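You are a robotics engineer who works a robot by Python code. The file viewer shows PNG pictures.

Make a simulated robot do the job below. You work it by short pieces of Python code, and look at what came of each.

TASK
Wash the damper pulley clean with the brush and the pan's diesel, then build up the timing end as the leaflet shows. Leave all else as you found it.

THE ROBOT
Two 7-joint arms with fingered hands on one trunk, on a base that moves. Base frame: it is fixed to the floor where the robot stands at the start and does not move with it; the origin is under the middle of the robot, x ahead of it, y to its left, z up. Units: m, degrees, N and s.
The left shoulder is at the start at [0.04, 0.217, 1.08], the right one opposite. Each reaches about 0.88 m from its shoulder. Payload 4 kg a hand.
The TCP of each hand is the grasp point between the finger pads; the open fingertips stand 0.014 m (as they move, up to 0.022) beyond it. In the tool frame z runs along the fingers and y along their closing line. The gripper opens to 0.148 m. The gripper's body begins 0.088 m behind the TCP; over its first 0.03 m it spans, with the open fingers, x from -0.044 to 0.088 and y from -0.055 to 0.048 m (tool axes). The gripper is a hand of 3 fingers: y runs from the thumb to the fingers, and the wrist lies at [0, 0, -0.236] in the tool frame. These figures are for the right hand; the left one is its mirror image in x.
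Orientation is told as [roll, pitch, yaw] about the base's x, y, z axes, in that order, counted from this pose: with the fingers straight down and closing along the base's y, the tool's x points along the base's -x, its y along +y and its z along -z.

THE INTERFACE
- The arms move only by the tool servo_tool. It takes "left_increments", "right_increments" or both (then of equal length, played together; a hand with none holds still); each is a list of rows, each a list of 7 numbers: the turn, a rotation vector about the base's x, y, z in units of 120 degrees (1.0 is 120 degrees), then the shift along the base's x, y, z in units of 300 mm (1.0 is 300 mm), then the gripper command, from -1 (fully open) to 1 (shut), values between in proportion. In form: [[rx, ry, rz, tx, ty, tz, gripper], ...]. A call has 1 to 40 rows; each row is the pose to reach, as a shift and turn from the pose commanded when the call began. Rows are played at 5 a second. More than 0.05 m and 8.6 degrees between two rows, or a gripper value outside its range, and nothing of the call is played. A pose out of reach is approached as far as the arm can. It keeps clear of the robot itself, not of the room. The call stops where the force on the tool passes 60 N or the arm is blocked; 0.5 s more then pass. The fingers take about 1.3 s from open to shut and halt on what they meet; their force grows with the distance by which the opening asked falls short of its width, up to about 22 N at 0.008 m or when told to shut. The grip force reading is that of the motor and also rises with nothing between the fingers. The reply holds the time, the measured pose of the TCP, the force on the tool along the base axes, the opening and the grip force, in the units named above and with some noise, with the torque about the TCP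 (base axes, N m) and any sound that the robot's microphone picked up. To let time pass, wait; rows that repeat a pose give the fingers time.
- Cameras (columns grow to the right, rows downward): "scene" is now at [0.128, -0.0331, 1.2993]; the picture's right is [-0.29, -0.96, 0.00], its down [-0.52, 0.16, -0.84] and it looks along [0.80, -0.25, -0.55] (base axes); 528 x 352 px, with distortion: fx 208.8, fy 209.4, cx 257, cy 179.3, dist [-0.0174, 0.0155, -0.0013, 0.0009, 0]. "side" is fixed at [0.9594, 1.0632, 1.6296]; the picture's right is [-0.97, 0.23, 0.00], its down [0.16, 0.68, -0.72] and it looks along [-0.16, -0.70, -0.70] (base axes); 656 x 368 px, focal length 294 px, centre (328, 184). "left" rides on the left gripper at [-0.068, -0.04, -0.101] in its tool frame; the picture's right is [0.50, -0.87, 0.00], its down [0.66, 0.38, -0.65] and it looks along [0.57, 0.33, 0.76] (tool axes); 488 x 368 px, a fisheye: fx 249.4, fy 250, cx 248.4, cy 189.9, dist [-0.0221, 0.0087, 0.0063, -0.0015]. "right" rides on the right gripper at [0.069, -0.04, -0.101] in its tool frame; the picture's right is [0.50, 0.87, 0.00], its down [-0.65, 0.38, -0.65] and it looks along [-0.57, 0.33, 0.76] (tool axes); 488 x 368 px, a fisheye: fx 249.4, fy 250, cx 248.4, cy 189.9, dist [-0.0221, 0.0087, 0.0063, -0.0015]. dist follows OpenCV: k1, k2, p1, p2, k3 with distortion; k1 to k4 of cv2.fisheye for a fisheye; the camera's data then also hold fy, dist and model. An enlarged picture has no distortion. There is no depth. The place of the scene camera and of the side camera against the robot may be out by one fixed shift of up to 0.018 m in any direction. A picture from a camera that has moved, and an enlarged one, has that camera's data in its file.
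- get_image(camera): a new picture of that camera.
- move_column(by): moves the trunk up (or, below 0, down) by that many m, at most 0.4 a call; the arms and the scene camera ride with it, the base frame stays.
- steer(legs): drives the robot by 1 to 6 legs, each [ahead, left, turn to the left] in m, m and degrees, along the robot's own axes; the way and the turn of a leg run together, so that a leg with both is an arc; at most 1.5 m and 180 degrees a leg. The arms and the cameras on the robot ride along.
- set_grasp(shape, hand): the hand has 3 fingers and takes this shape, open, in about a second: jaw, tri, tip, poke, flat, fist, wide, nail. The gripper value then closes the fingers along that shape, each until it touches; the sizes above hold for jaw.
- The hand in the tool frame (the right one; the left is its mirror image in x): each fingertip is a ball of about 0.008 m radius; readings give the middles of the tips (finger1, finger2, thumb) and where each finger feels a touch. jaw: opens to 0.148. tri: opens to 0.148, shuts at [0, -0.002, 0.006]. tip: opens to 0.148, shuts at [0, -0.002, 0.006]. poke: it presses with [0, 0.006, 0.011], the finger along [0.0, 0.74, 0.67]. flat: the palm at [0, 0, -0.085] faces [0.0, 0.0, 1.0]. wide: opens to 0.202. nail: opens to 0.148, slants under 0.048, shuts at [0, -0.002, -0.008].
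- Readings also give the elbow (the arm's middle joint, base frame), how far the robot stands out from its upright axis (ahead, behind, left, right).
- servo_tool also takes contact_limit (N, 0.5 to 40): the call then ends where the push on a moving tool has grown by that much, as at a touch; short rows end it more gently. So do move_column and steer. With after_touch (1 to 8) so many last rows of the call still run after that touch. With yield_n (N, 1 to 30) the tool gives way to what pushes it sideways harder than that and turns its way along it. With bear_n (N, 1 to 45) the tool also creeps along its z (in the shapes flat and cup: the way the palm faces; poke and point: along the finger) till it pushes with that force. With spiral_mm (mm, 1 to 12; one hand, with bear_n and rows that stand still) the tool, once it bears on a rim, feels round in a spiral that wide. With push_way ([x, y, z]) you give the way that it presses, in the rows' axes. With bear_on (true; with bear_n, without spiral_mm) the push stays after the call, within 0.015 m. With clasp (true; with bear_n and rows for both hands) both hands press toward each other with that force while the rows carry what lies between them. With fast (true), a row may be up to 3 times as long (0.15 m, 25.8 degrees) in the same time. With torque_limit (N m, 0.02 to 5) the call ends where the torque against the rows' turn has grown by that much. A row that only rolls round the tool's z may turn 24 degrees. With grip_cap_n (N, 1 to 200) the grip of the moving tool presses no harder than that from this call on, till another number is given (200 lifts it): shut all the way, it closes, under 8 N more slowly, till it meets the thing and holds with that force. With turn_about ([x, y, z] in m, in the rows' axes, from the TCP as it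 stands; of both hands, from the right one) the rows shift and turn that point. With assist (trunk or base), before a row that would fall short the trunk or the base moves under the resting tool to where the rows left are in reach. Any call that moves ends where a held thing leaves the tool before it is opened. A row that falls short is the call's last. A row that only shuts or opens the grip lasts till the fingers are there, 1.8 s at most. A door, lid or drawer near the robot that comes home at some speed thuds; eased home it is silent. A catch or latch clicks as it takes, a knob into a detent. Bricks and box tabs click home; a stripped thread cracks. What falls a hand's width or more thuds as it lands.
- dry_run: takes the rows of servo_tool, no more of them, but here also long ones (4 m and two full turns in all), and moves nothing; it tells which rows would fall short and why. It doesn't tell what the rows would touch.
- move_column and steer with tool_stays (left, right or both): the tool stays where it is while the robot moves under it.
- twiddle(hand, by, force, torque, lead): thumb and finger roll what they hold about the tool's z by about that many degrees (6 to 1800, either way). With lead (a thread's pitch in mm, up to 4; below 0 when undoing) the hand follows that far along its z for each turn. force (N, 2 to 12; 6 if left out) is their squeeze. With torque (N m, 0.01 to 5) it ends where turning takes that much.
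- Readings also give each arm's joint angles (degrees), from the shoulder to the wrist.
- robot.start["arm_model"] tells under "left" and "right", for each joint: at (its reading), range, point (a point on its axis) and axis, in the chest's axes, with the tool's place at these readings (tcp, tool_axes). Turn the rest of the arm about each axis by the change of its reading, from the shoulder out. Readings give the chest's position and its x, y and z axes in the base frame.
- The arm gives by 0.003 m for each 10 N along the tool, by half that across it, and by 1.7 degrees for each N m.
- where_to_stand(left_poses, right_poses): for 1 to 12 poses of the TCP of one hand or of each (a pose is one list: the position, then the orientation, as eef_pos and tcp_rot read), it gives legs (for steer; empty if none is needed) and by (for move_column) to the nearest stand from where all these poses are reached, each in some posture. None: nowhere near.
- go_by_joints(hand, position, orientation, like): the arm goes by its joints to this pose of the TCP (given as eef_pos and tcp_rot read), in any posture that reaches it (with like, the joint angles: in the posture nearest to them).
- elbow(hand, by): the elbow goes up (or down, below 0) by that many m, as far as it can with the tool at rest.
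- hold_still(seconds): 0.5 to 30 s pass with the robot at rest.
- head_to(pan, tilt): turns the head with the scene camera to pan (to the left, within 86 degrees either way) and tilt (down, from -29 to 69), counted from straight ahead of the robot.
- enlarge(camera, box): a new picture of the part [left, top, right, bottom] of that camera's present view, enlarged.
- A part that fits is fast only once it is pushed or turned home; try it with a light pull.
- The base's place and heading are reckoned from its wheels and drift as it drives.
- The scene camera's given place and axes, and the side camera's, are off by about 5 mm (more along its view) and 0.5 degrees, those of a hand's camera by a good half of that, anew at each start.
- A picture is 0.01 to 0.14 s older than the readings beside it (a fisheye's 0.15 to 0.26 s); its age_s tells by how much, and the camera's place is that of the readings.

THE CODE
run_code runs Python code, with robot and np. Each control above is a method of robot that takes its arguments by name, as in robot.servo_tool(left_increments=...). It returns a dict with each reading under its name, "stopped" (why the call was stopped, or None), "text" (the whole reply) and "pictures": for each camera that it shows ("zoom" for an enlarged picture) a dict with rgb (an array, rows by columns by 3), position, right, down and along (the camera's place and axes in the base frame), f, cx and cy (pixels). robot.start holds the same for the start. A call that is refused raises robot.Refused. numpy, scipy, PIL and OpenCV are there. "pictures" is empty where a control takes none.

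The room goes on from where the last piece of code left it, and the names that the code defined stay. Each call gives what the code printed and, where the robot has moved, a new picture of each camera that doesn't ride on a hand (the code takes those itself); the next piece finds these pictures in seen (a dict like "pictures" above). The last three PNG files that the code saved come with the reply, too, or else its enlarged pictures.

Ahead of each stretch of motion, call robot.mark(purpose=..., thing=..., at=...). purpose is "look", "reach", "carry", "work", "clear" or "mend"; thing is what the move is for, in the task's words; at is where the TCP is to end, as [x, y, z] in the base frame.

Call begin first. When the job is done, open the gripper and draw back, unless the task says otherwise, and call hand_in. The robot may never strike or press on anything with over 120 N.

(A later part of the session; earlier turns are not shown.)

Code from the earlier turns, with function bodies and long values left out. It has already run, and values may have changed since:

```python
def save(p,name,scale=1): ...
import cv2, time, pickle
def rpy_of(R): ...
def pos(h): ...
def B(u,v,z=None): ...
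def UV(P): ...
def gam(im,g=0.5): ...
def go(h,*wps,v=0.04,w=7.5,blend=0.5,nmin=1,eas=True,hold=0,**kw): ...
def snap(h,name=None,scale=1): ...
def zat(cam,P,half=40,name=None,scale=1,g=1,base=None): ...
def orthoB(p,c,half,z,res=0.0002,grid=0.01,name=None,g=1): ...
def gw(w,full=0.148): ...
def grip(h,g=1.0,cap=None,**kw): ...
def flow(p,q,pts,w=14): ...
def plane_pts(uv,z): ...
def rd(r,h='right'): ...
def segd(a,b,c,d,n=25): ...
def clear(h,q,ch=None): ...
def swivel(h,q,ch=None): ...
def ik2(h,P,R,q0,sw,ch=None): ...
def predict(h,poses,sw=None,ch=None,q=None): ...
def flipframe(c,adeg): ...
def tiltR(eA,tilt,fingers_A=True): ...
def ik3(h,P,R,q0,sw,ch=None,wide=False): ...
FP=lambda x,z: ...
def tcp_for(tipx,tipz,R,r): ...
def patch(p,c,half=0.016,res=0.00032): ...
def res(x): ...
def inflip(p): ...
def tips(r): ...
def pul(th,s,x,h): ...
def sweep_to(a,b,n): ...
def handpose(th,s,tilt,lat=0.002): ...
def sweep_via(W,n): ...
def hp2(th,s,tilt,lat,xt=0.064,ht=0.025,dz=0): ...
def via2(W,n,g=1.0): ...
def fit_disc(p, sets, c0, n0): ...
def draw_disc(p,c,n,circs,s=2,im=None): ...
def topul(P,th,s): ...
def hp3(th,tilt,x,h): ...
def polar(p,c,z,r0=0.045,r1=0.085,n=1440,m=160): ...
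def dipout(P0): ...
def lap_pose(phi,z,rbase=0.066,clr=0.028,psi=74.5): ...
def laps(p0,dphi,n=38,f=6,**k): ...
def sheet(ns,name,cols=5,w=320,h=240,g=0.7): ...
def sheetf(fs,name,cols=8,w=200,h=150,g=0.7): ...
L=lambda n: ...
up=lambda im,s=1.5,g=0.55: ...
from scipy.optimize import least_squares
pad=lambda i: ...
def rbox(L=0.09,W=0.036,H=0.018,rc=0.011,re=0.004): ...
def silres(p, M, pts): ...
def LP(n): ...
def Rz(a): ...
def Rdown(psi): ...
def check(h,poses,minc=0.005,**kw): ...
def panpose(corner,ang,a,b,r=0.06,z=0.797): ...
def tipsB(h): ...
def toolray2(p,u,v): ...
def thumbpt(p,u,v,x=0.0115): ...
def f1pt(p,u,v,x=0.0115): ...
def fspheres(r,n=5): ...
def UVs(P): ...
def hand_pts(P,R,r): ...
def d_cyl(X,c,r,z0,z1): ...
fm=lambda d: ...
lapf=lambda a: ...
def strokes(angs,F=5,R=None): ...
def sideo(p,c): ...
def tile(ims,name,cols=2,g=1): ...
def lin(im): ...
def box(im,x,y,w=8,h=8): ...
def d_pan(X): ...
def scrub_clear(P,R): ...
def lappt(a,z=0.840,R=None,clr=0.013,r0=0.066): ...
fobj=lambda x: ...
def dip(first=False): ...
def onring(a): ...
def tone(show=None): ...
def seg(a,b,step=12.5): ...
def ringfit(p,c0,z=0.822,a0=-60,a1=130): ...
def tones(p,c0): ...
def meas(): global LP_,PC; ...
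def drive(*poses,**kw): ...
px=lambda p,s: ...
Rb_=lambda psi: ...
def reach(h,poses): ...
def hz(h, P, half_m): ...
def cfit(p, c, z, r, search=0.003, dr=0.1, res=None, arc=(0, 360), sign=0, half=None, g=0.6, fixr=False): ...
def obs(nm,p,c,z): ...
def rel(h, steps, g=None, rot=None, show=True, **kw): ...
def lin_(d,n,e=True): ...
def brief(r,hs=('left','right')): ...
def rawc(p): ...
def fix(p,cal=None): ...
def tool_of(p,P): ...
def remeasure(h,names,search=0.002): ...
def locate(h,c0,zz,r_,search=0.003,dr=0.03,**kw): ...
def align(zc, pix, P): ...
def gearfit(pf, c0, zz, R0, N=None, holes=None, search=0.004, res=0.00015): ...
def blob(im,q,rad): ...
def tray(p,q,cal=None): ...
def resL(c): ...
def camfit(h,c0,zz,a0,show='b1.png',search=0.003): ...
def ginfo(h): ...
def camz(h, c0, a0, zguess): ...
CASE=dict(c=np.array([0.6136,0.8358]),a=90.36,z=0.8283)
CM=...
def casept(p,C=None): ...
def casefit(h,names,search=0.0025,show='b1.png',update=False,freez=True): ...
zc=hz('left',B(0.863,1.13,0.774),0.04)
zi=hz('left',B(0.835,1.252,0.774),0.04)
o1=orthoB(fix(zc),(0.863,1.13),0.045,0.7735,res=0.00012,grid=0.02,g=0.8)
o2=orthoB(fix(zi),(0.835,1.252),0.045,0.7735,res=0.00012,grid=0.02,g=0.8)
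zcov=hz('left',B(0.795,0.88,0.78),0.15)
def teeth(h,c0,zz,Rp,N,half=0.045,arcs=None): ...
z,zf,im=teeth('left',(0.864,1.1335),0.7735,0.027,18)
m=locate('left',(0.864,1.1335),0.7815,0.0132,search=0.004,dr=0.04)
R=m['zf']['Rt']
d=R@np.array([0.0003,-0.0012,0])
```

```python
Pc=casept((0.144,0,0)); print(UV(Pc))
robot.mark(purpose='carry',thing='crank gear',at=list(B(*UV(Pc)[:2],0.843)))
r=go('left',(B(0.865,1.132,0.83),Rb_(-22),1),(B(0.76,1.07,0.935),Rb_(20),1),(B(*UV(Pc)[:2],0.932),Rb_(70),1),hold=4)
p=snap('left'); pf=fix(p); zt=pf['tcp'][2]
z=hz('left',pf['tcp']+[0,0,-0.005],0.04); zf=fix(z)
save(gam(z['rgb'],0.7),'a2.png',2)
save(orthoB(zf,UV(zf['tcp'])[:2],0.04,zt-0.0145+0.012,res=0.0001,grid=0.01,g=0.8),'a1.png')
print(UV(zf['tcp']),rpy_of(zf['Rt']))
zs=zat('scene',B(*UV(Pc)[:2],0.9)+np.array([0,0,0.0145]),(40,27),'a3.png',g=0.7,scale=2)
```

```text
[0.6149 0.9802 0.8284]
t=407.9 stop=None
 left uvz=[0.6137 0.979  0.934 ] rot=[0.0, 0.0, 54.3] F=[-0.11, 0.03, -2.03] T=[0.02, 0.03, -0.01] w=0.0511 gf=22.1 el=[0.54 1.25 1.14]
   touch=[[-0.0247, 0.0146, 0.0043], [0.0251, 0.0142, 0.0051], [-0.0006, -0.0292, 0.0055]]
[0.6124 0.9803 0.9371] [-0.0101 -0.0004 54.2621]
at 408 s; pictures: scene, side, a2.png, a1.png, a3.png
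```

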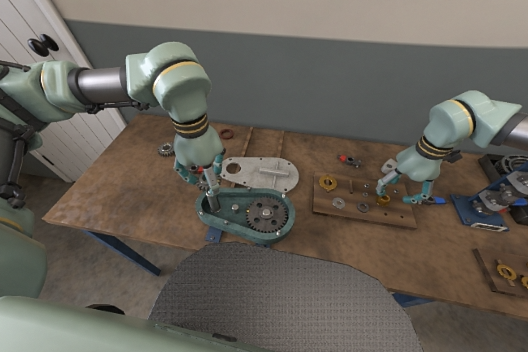

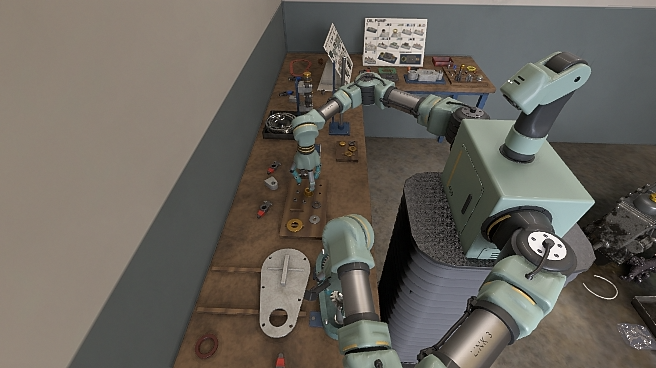

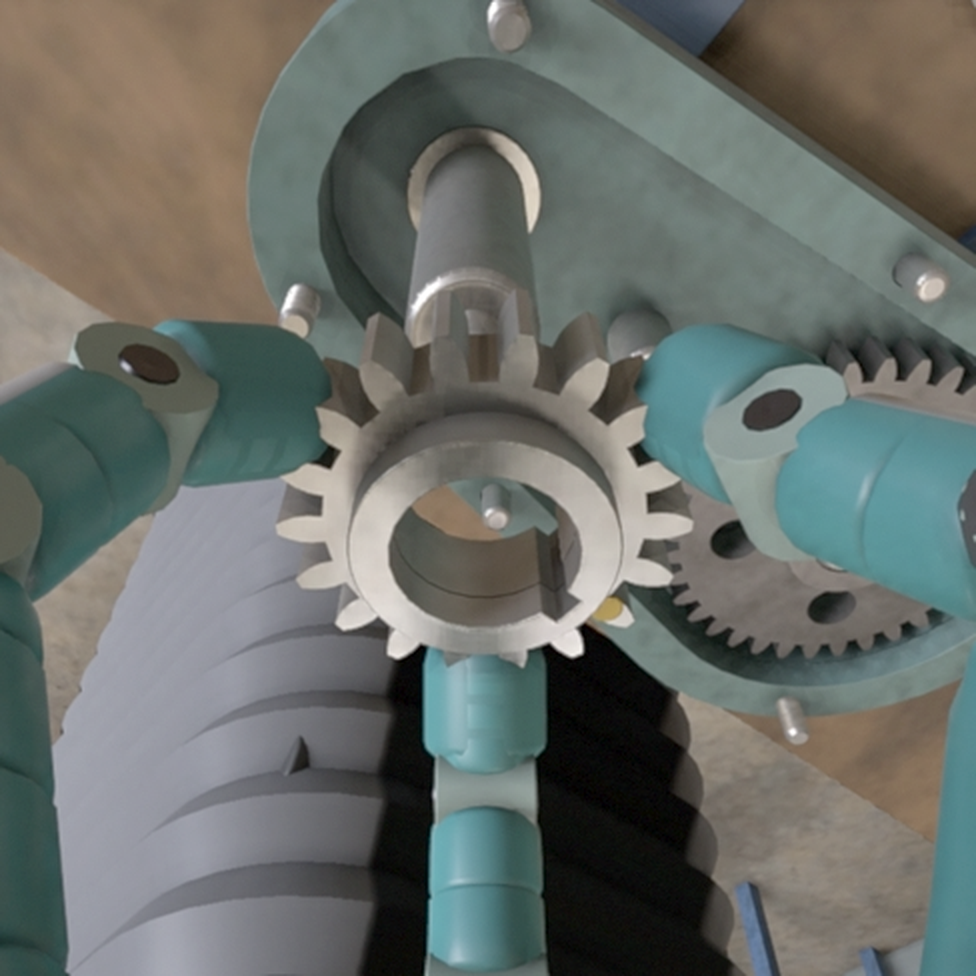

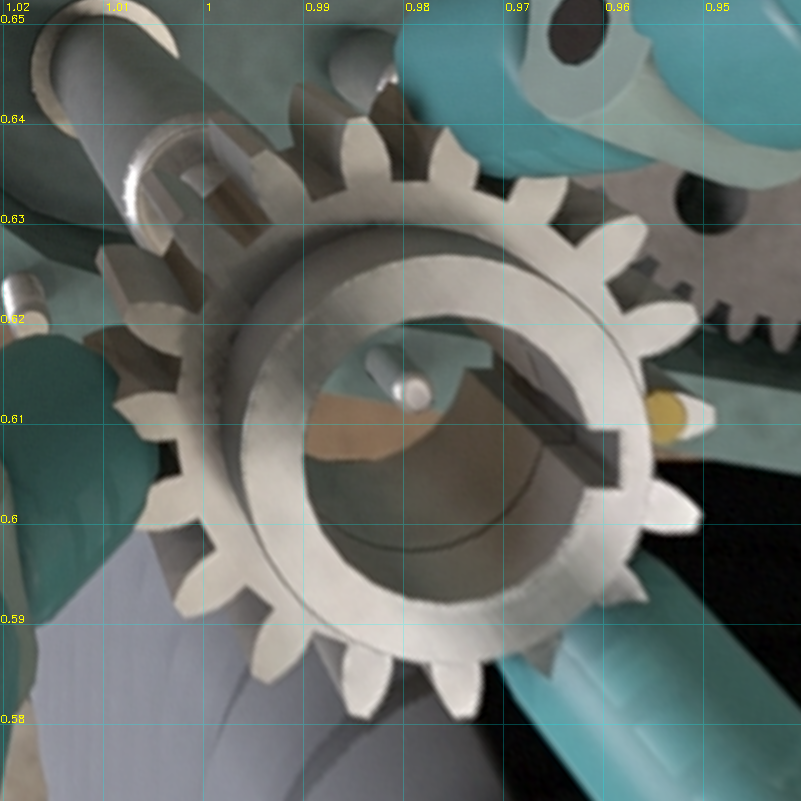

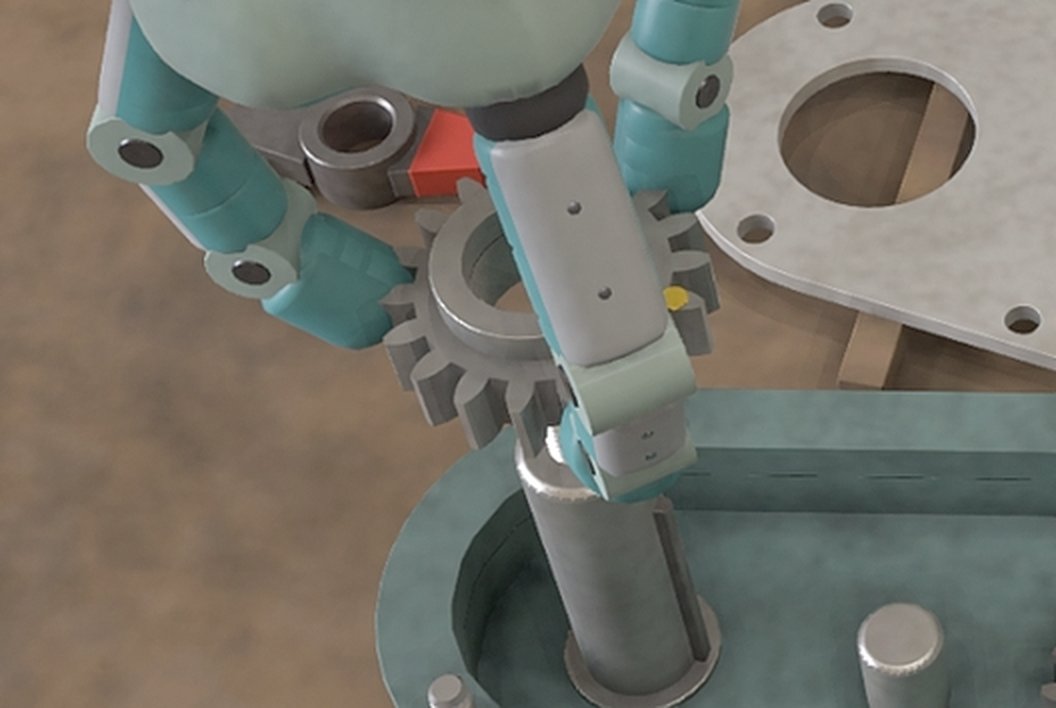

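```python
C=casefit('left',['stBL','stFL','dowB','stFR'],search=0.004,show='a1.png',freez=False)
zt=zf['tcp'][2]
m=locate('left',(0.611,0.979),zt+0.0055,0.0132,search=0.003,dr=0.05)
m2=locate('left',(0.614,0.980),0.803,0.0175,search=0.004,dr=0.12,arc=(-70,150))
m3=locate('left',(0.614,0.980),0.8775,0.0125,search=0.004,dr=0.04,arc=(-20,110),fixr=True)
tile([m['ov'],m2['ov'],m3['ov']],'a2.png',3)
```

```text
case [0.6142 0.8375] a 90.44 z 0.8284 res mm [1.39 1.48 0.95 2.85] tcp [0.6124 0.9803 0.9371]
at [0.6115 0.9799] r 0.0133 from tcp uvz [-0.001  -0.0004  0.0055] tool [ 0.0007  0.0008 -0.0055]
at [0.6131 0.9828] r 0.0166 from tcp uvz [ 0.0007  0.0025 -0.1341] tool [-0.0026  0.0002  0.1341]
at [0.6108 0.9809] r 0.0125 from tcp uvz [-0.0016  0.0006 -0.0596] tool [0.     0.0017 0.0596]
at 408 s; pictures: a1.png, a2.png
```

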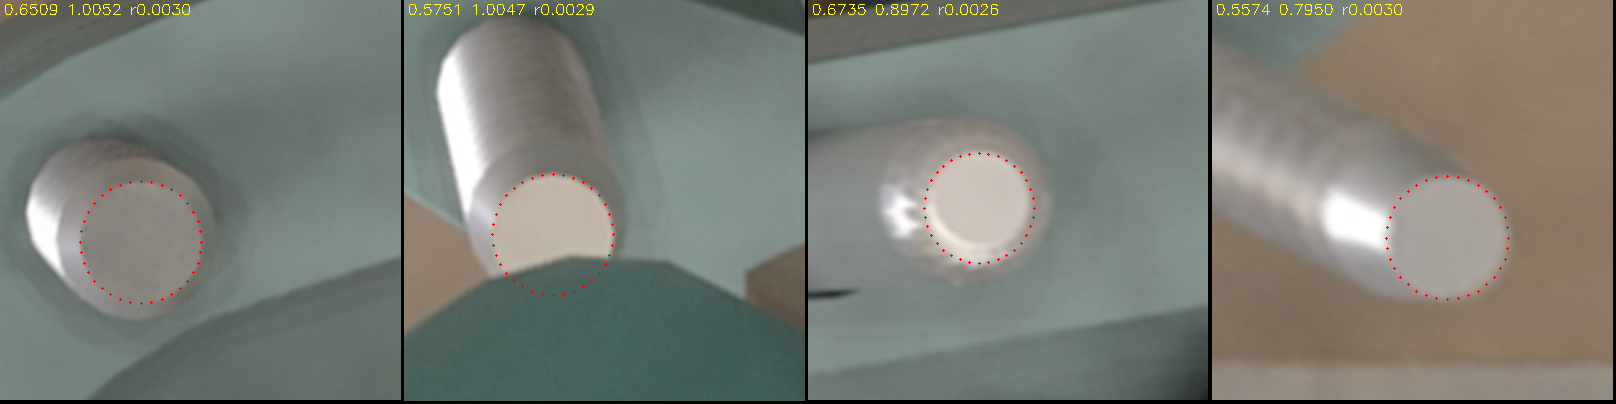

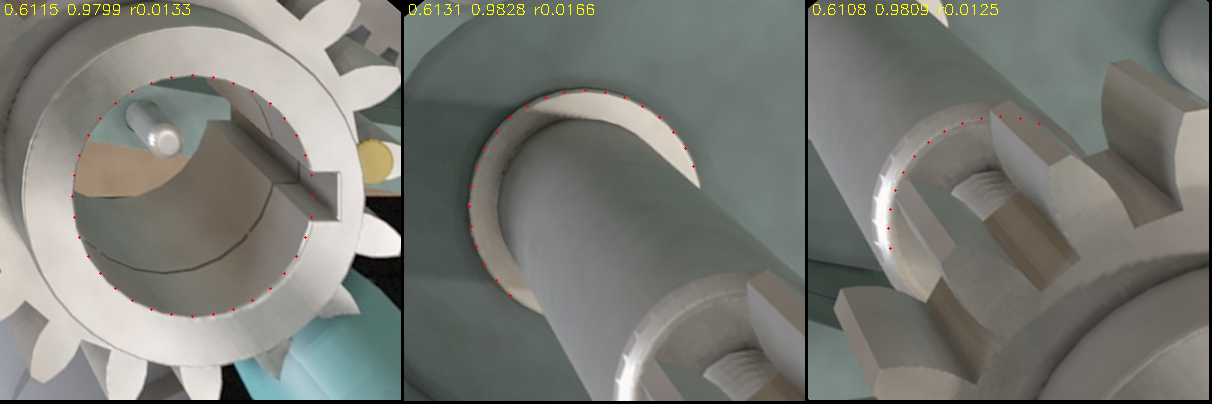

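```python
C=casefit('left',['stBL','stFL','dowB','stFR','dowF'],search=0.004,show='a1.png',freez=True)
Pk=casept((0.144,0,0),C); print('crank',UV(Pk))
m2=locate('left',UV(Pk)[:2],C['z']-0.025,0.0165,search=0.003,dr=0.05,arc=(-70,150))
m3=locate('left',UV(Pk)[:2],C['z']+0.049,0.0125,search=0.0012,dr=0.04,arc=(-10,110),fixr=True)
tile([m2['ov'],m3['ov']],'a2.png',3)
print(UV(pos('left')),UV(m3['zf']['tcp']))
```

```text
case [0.6153 0.8391] a 90.45 z 0.8315 res mm [0.91 0.77 0.34 0.64 0.82] tcp [0.6124 0.9803 0.9371]
crank [0.6142 0.9831 0.8315]
at [0.614  0.9834] r 0.0164 from tcp uvz [ 0.0015  0.0032 -0.1305] tool [-0.0035 -0.0003  0.1305]
at [0.6136 0.9831] r 0.0125 from tcp uvz [ 0.0011  0.0028 -0.0565] tool [-0.0031 -0.0001  0.0565]
[0.6137 0.979  0.934 ] [0.6124 0.9803 0.9371]
at 408 s; pictures: a1.png, a2.png
```

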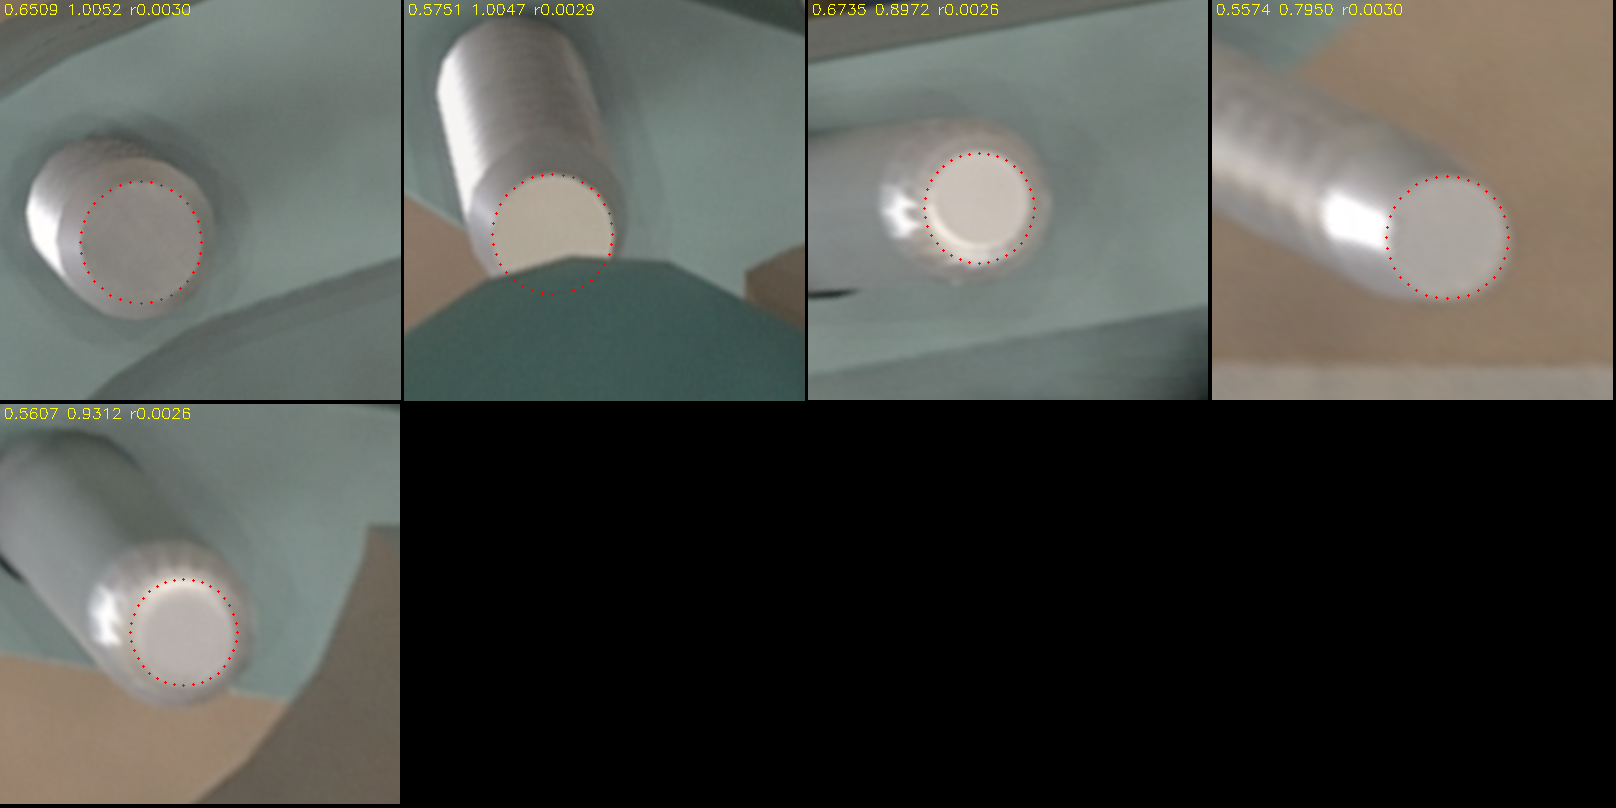

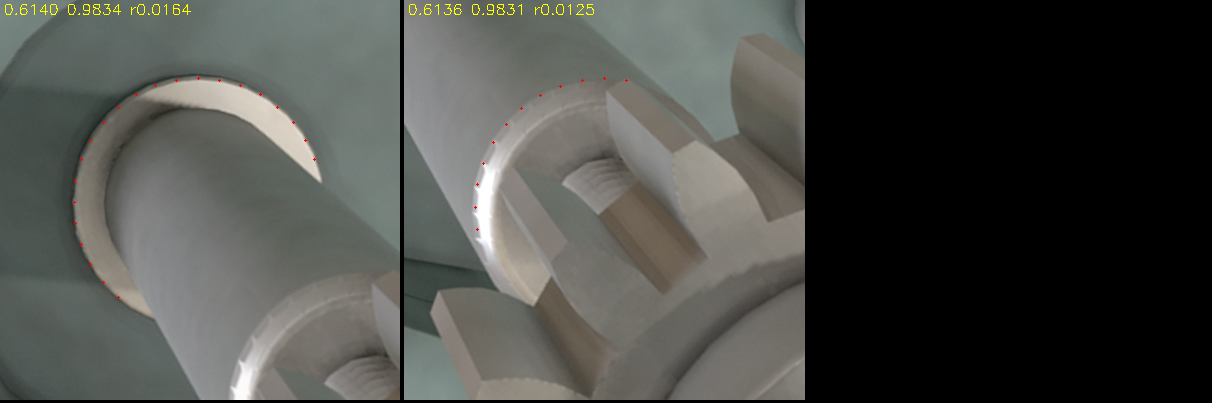

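```python
dB=lambda u,v,z=0.: B(u,v,z)
r=rel('left',np.vstack([lin_(dB(0.0024,0.0033,-0.033),5),[dB(0.0024,0.0033,-0.033)]*3]),rot=np.vstack([lin_([0,0,0.4],5),[[0,0,0.4]]*3]))
C=casefit('left',['stFL','dowB','stFR','stBL'],search=0.004,show='a1.png',freez=True)
Pk=casept((0.144,0,0),C); print('crank',UV(Pk))
zf=fix(snap('left')); zt=zf['tcp'][2]
m=locate('left',UV(zf['tcp'])[:2],zt+0.0055,0.0132,search=0.003,dr=0.05)
m2=locate('left',UV(Pk)[:2],C['z']-0.025,0.0165,search=0.003,dr=0.05,arc=(-50,130))
tile([m['ov'],m2['ov']],'a2.png',3)
zs=zat('scene',B(*UV(Pc)[:2],0.88)+np.array([0,0,0.0145]),(40,27),'a3.png',g=0.7,scale=2)
```

```text
t=409.6 stop=None
 left uvz=[0.6166 0.982  0.9019] rot=[0.1, -0.1, 54.9] F=[0.15, 0.08, -1.81] T=[0.0, 0.0, 0.02] w=0.0511 gf=22.0 el=[0.54 1.25 1.12]
   touch=[[-0.0253, 0.0149, 0.005], [0.0253, 0.0138, 0.0056], [-0.001, -0.0291, 0.0052]]
case [0.6125 0.8352] a 89.92 z 0.8254 res mm [4.19 0.63 1.53 3.75] tcp [0.6161 0.9835 0.9028]
crank [0.6127 0.9792 0.8254]
at [0.6152 0.9831] r 0.0133 from tcp uvz [-0.0009 -0.0004  0.0055] tool [ 0.0007  0.0007 -0.0055]
at [0.6111 0.9821] r 0.0168 from tcp uvz [-0.005  -0.0015 -0.1024] tool [0.0031 0.0042 0.1025]
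at 410 s; pictures: scene, side, a1.png, a2.png, a3.png
```

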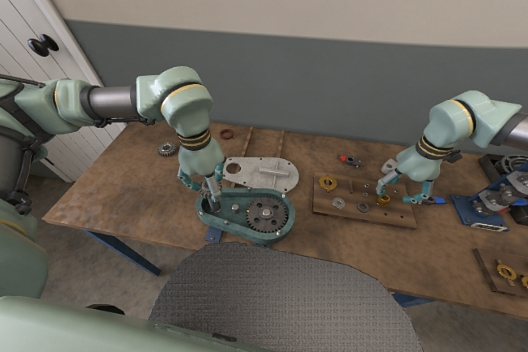

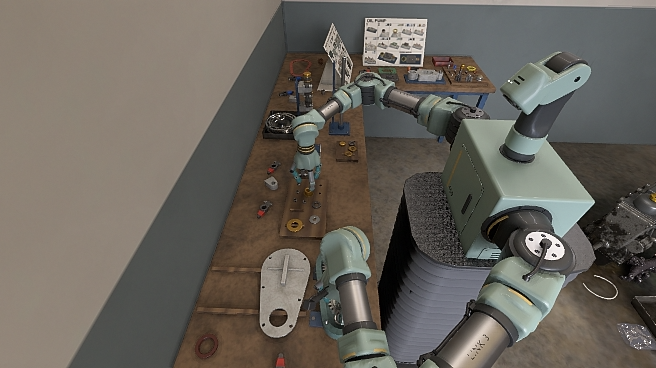

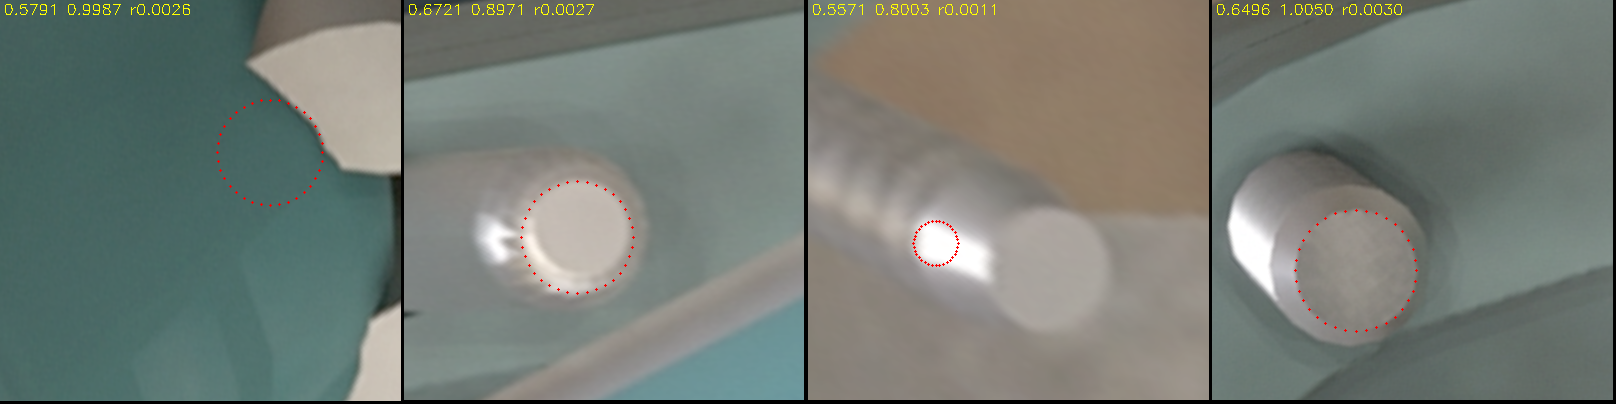

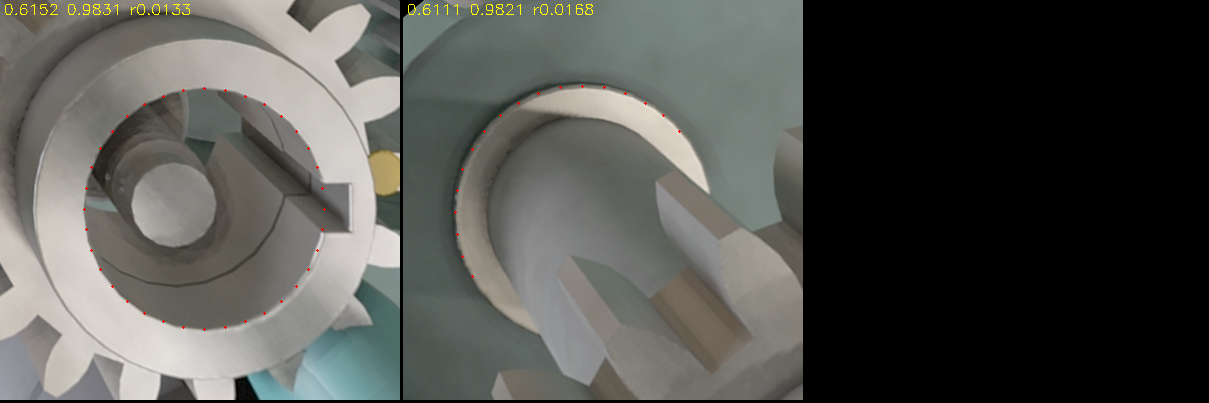

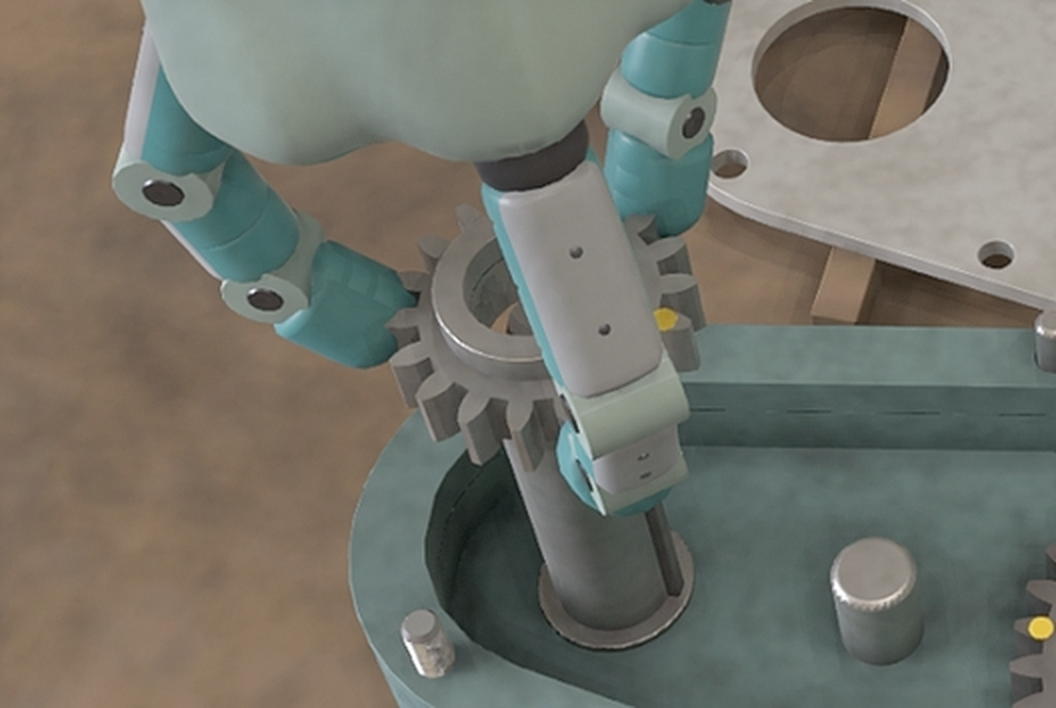

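```python
CM['collar']=((0.144,0,-0.0253),0.0165)
def casefit2(h,names,search=0.004,show='a1.png',C0=None,arcs={},wz=0.02):
    C0=C0 or CASE; ob=[];ovs=[]
    for nm in names:
        P=casept(CM[nm][0],C0); r_=CM[nm][1]; z=hz(h,P,max(0.015,r_*1.5)); zf=fix(z)
        c,rr,ov=cfit(zf,UV(P)[:2],P[2],r_,search=search,dr=0.04,half=r_*1.3+search+0.002,arc=arcs.get(nm,(0,360)),fixr=r_<0.004); ovs.append(ov)
        ob.append(zf['Rt'].T@(B(*c,P[2])-zf['position']))
    o=zf['position']; ob=[o+zf['Rt']@q for q in ob]
    def res(x):
        C=dict(c=C0['c']+x[:2],a=C0['a']+x[2]*1000,z=C0['z']+x[3]); out=[]
        for nm,Q in zip(names,ob):
            P=casept(CM[nm][0],C); out+=list((o+(Q-o)*(P[2]-o[2])/(Q[2]-o[2])-P)[:2])
        return np.r_[out,x[3]*wz,x[2]*0.3]*1000
    s=least_squares(res,np.zeros(4),x_scale=0.001,loss='soft_l1',f_scale=0.7); C=dict(c=C0['c']+s.x[:2],a=C0['a']+s.x[2]*1000,z=C0['z']+s.x[3],tcp=zf['tcp'],Rt=zf['Rt'])
    print('case',C['c'].round(4),'a %.2f z %.4f'%(C['a'],C['z']),'res mm',np.linalg.norm(s.fun[:-2].reshape(-1,2),axis=1).round(2),'tcp',UV(zf['tcp']).round(4))
    if show: tile(ovs,show,4)
    return C
C=casefit2('left',['crank','collar','stBL','dowB'],C0=dict(c=np.array([0.6145,0.838]),a=90.4,z=0.829),arcs={'collar':(-40,130)})
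Pk=casept((0.144,0,0),C); print('crank from tcp',UV(Pk-C['tcp']).round(4))
```

```text
case [0.6136 0.8411] a 90.01 z 0.8324 res mm [0.26 1.32 2.07 0.3 ] tcp [0.6161 0.9835 0.9028]
crank from tcp [-0.0025  0.0015 -0.0704]
at 410 s; pictures: a1.png
```

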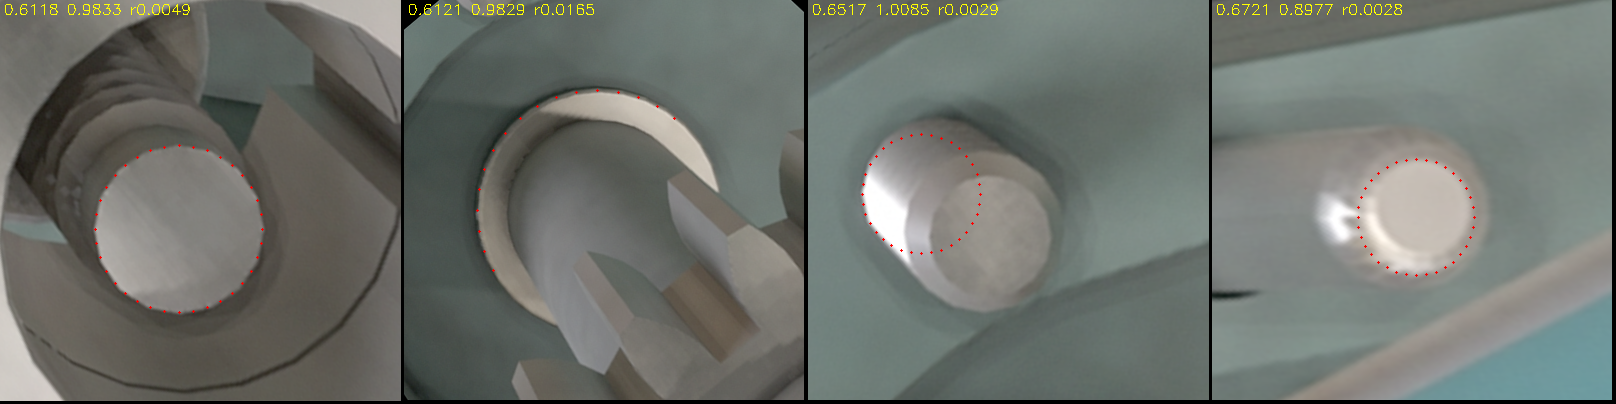

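```python
r=rel('left',[dB(-0.002,0.0002,-0.001),dB(-0.003,0.0003,-0.003),dB(-0.003,0.0003,-0.006)]+[dB(-0.003,0.0003,-0.006-0.004*k) for k in range(1,14)],contact_limit=4)
zs=zat('scene',B(*UV(Pc)[:2],0.85)+np.array([0,0,0.0145]),(40,27),'a3.png',g=0.7,scale=2)
```

```text
t=413.5 stop=None
 left uvz=[0.6117 0.9834 0.8427] rot=[0.0, 0.0, 54.8] F=[-0.5, -2.7, -1.2] T=[-0.03, -0.03, -0.01] w=0.0509 gf=22.2 el=[0.53 1.25 1.09]
   touch=[[-0.0251, 0.0142, 0.0053], [0.0258, 0.0136, 0.0048], [-0.0001, -0.0285, 0.0053]]
at 413 s; pictures: scene, side, a3.png
```

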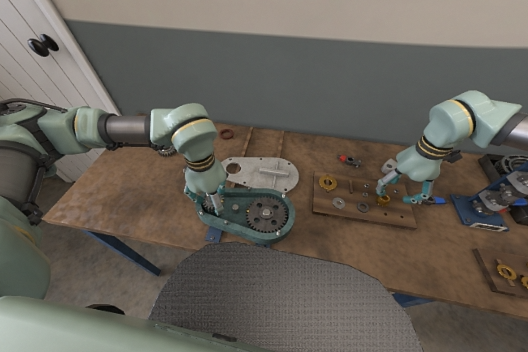

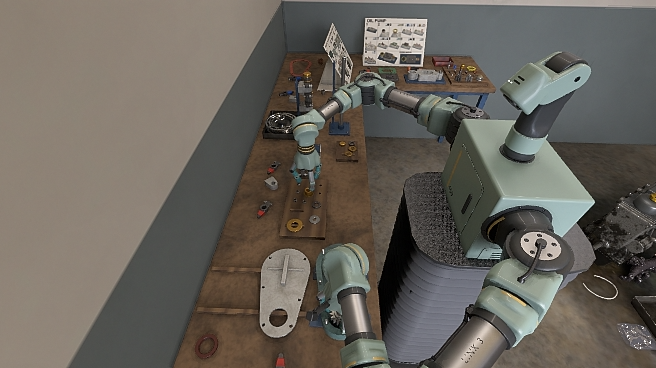

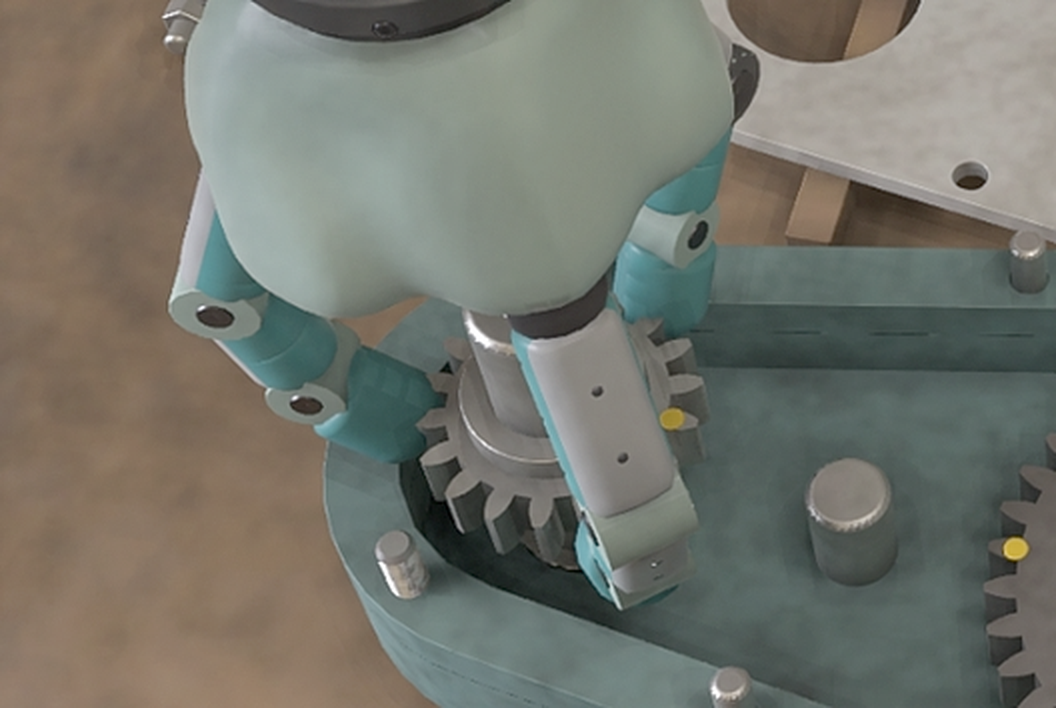

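```python
robot.mark(purpose='clear',thing='crank gear',at=list(pos('left')))
gs=[gw(w) for w in (0.046,0.050,0.054,0.058,0.064,0.070,0.070,0.070)]
r=rel('left',np.zeros((len(gs),3)),g=gs); print(r.get('heard'))
zs=zat('scene',B(*UV(Pc)[:2],0.83)+np.array([0,0,0.0145]),(40,27),'a3.png',g=0.7,scale=2)
p=snap('left'); save(gam(p['rgb'],0.7),'a2.png',2)
```

```text
t=415.6 stop=None
 left uvz=[0.6118 0.9832 0.8425] rot=[0.0, 0.0, 54.8] F=[-0.21, -0.5, -0.68] T=[0.0, -0.02, -0.03] w=0.0697 gf=0.1 el=[0.53 1.25 1.09]
None
at 416 s; pictures: scene, side, a3.png, a2.png
```

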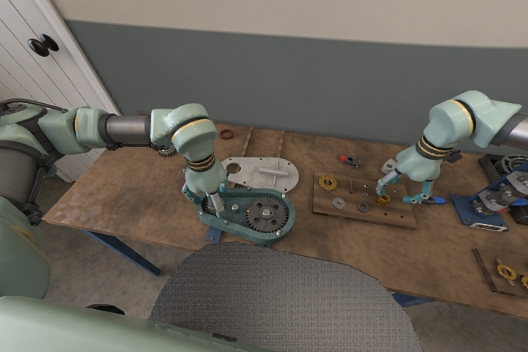

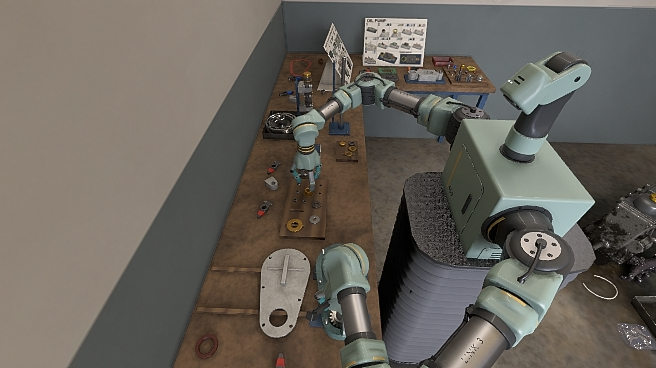

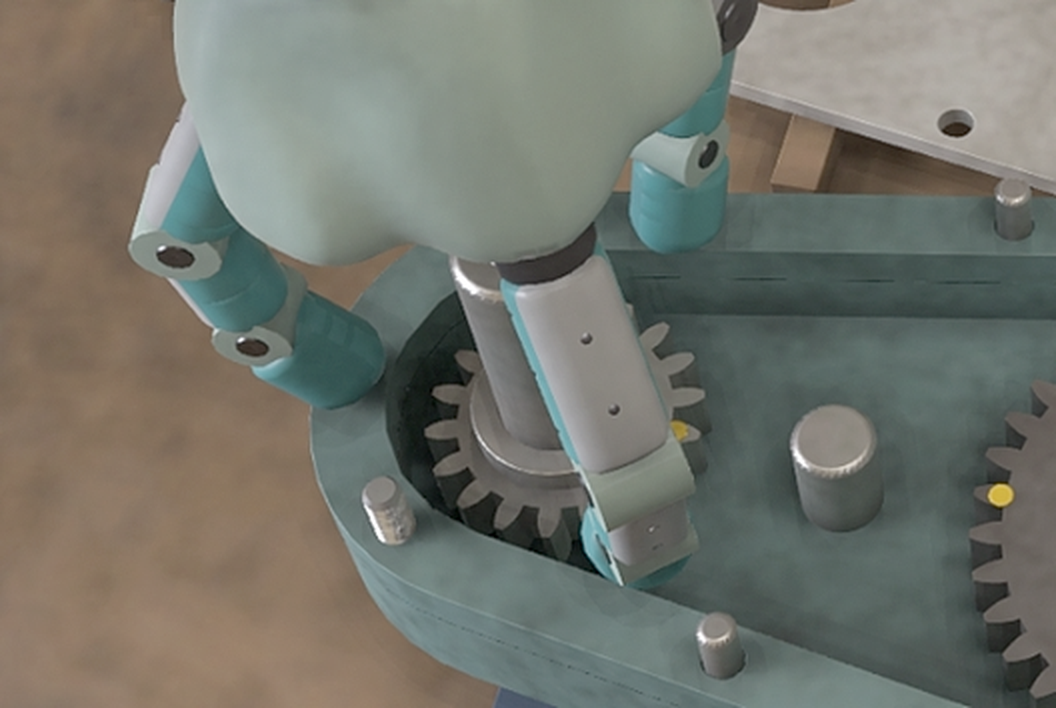

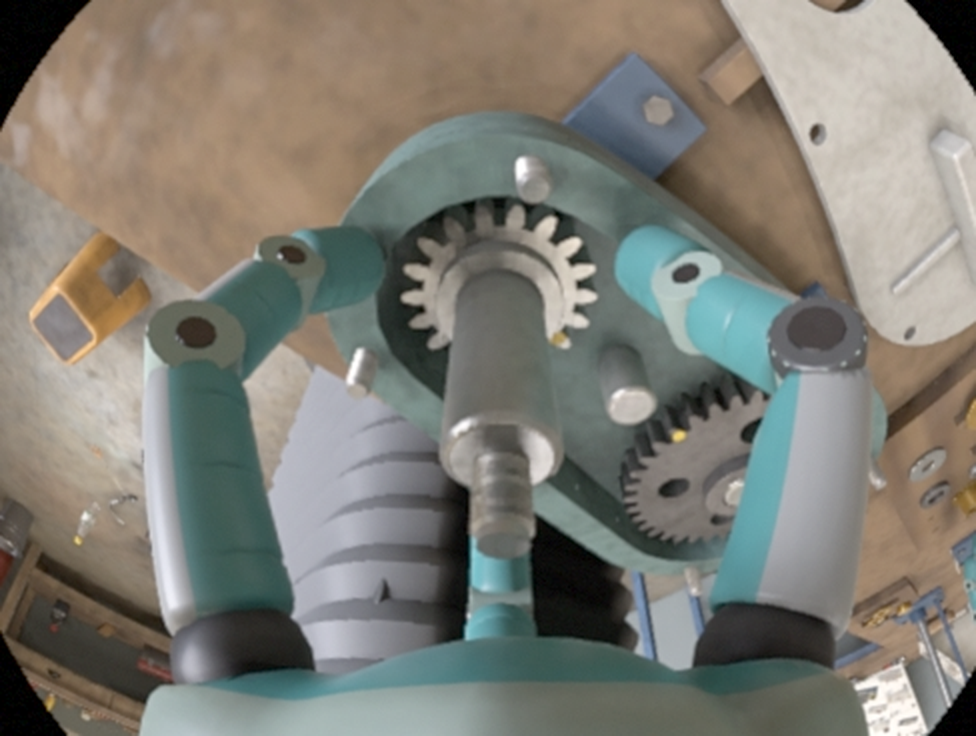

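```python
C=casefit2('left',['crank','stBL','stFL','dowB','idler'],C0=dict(c=np.array([0.6135,0.838]),a=90.4,z=0.829),search=0.003)
z=hz('left',casept((0.11,0,-0.012),C),0.07); zf=fix(z)
im=orthoB(zf,(0.613,0.95),(0.045,0.075),C['z']-0.0125,res=0.0001,grid=0.01,g=0.7)
for k in (0.144,0.0853):
    q=UV(casept((k,0,0),C)); cv2.circle(im,(int((0.95+0.075-q[1])/0.0001),int((0.613+0.045-q[0])/0.0001)),300 if k>0.1 else 360,(255,0,0),1)
save(im,'a2.png')
```

```text
case [0.6147 0.8406] a 90.72 z 0.8294 res mm [1.13 1.41 0.3  2.68 1.18] tcp [0.6116 0.9844 0.8439]
at 416 s; pictures: a1.png, a2.png
```

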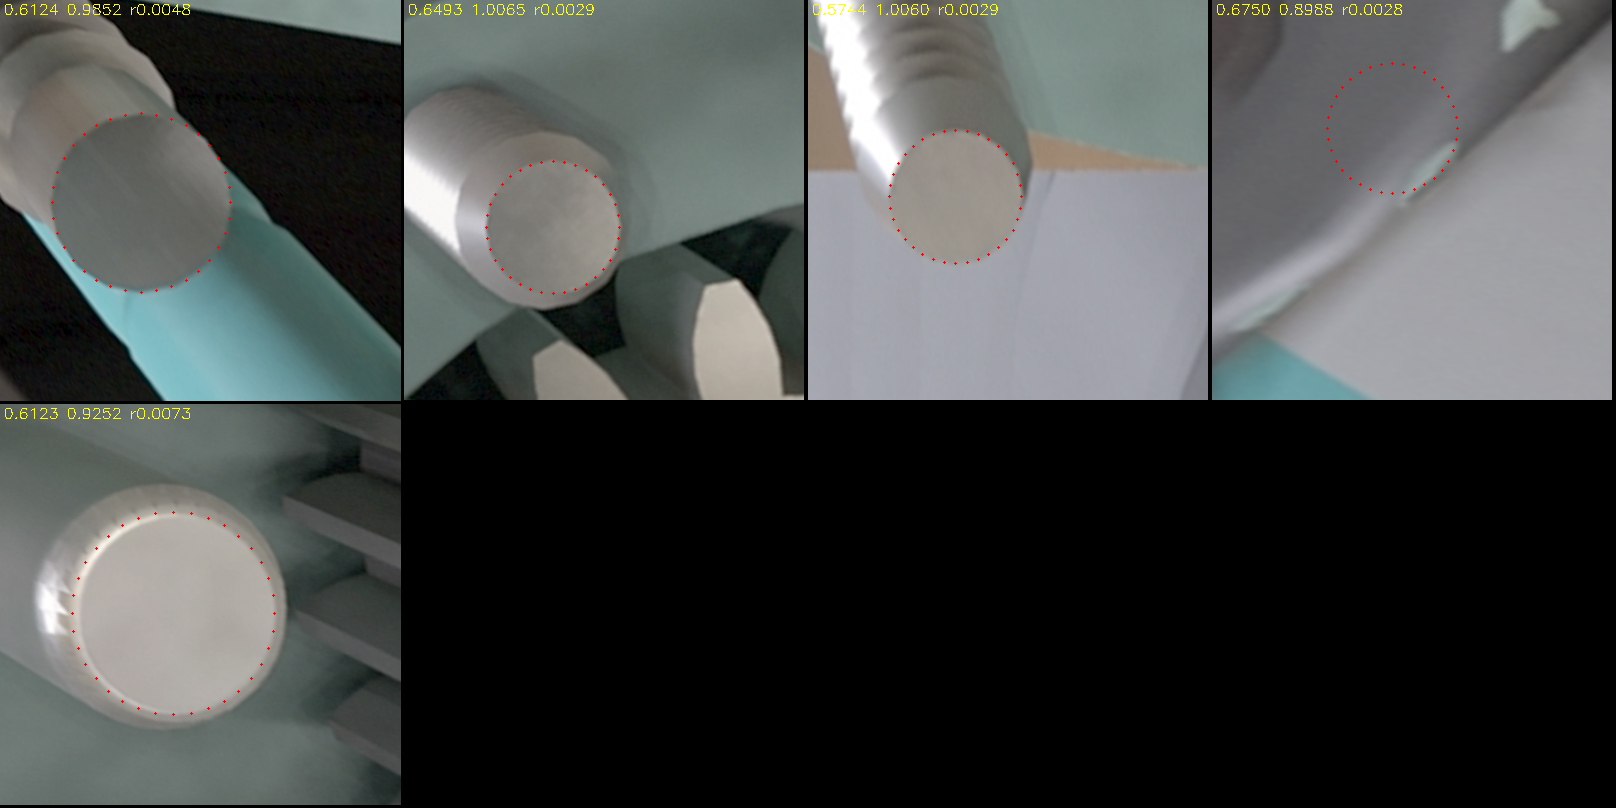

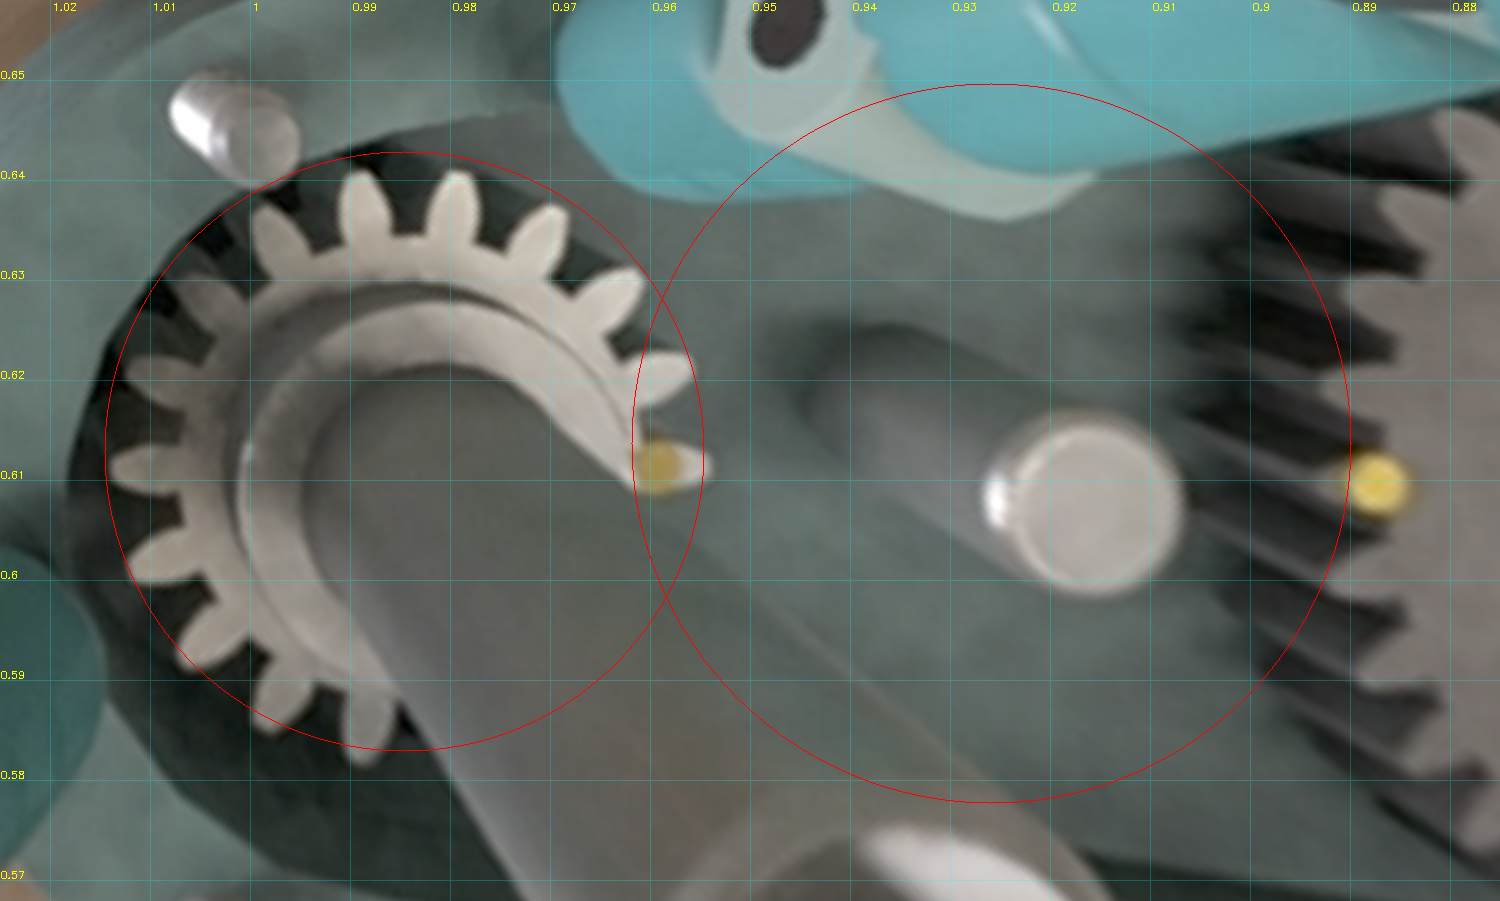

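```python
CASE.update(c=np.array([0.6135,0.8385]),a=90.5,z=0.829)
CM['idler']=((0.0858,0,-0.0015),0.0072); CM['crank']=((0.1448,0,0.073),0.0048); CM['collar']=((0.1448,0,-0.0253),0.0165)
m=locate('right',(0.7445,0.4945),0.80,0.0137,search=0.005,dr=0.05)
m1=locate('right',(0.7445,0.4945),0.80,0.0098,search=0.005,dr=0.05)
m2=locate('right',(0.7445,0.4945),0.779,0.018,search=0.005,dr=0.08,arc=(200,380))
tile([m['ov'],m1['ov'],m2['ov']],'a1.png',3)
save(gam(m2['z']['rgb'],0.7),'a2.png',2)
```

```text
at [0.7453 0.4948] r 0.0136 from tcp uvz [ 0.0016  0.0029 -0.0418] tool [-0.0033 -0.0015  0.0417]
at [0.7451 0.4953] r 0.0095 from tcp uvz [ 0.0015  0.0033 -0.0418] tool [-0.0038 -0.0012  0.0417]
at [0.7448 0.4962] r 0.0195 from tcp uvz [ 0.0011  0.0043 -0.0628] tool [-0.0048 -0.0009  0.0627]
at 416 s; pictures: a1.png, a2.png
```

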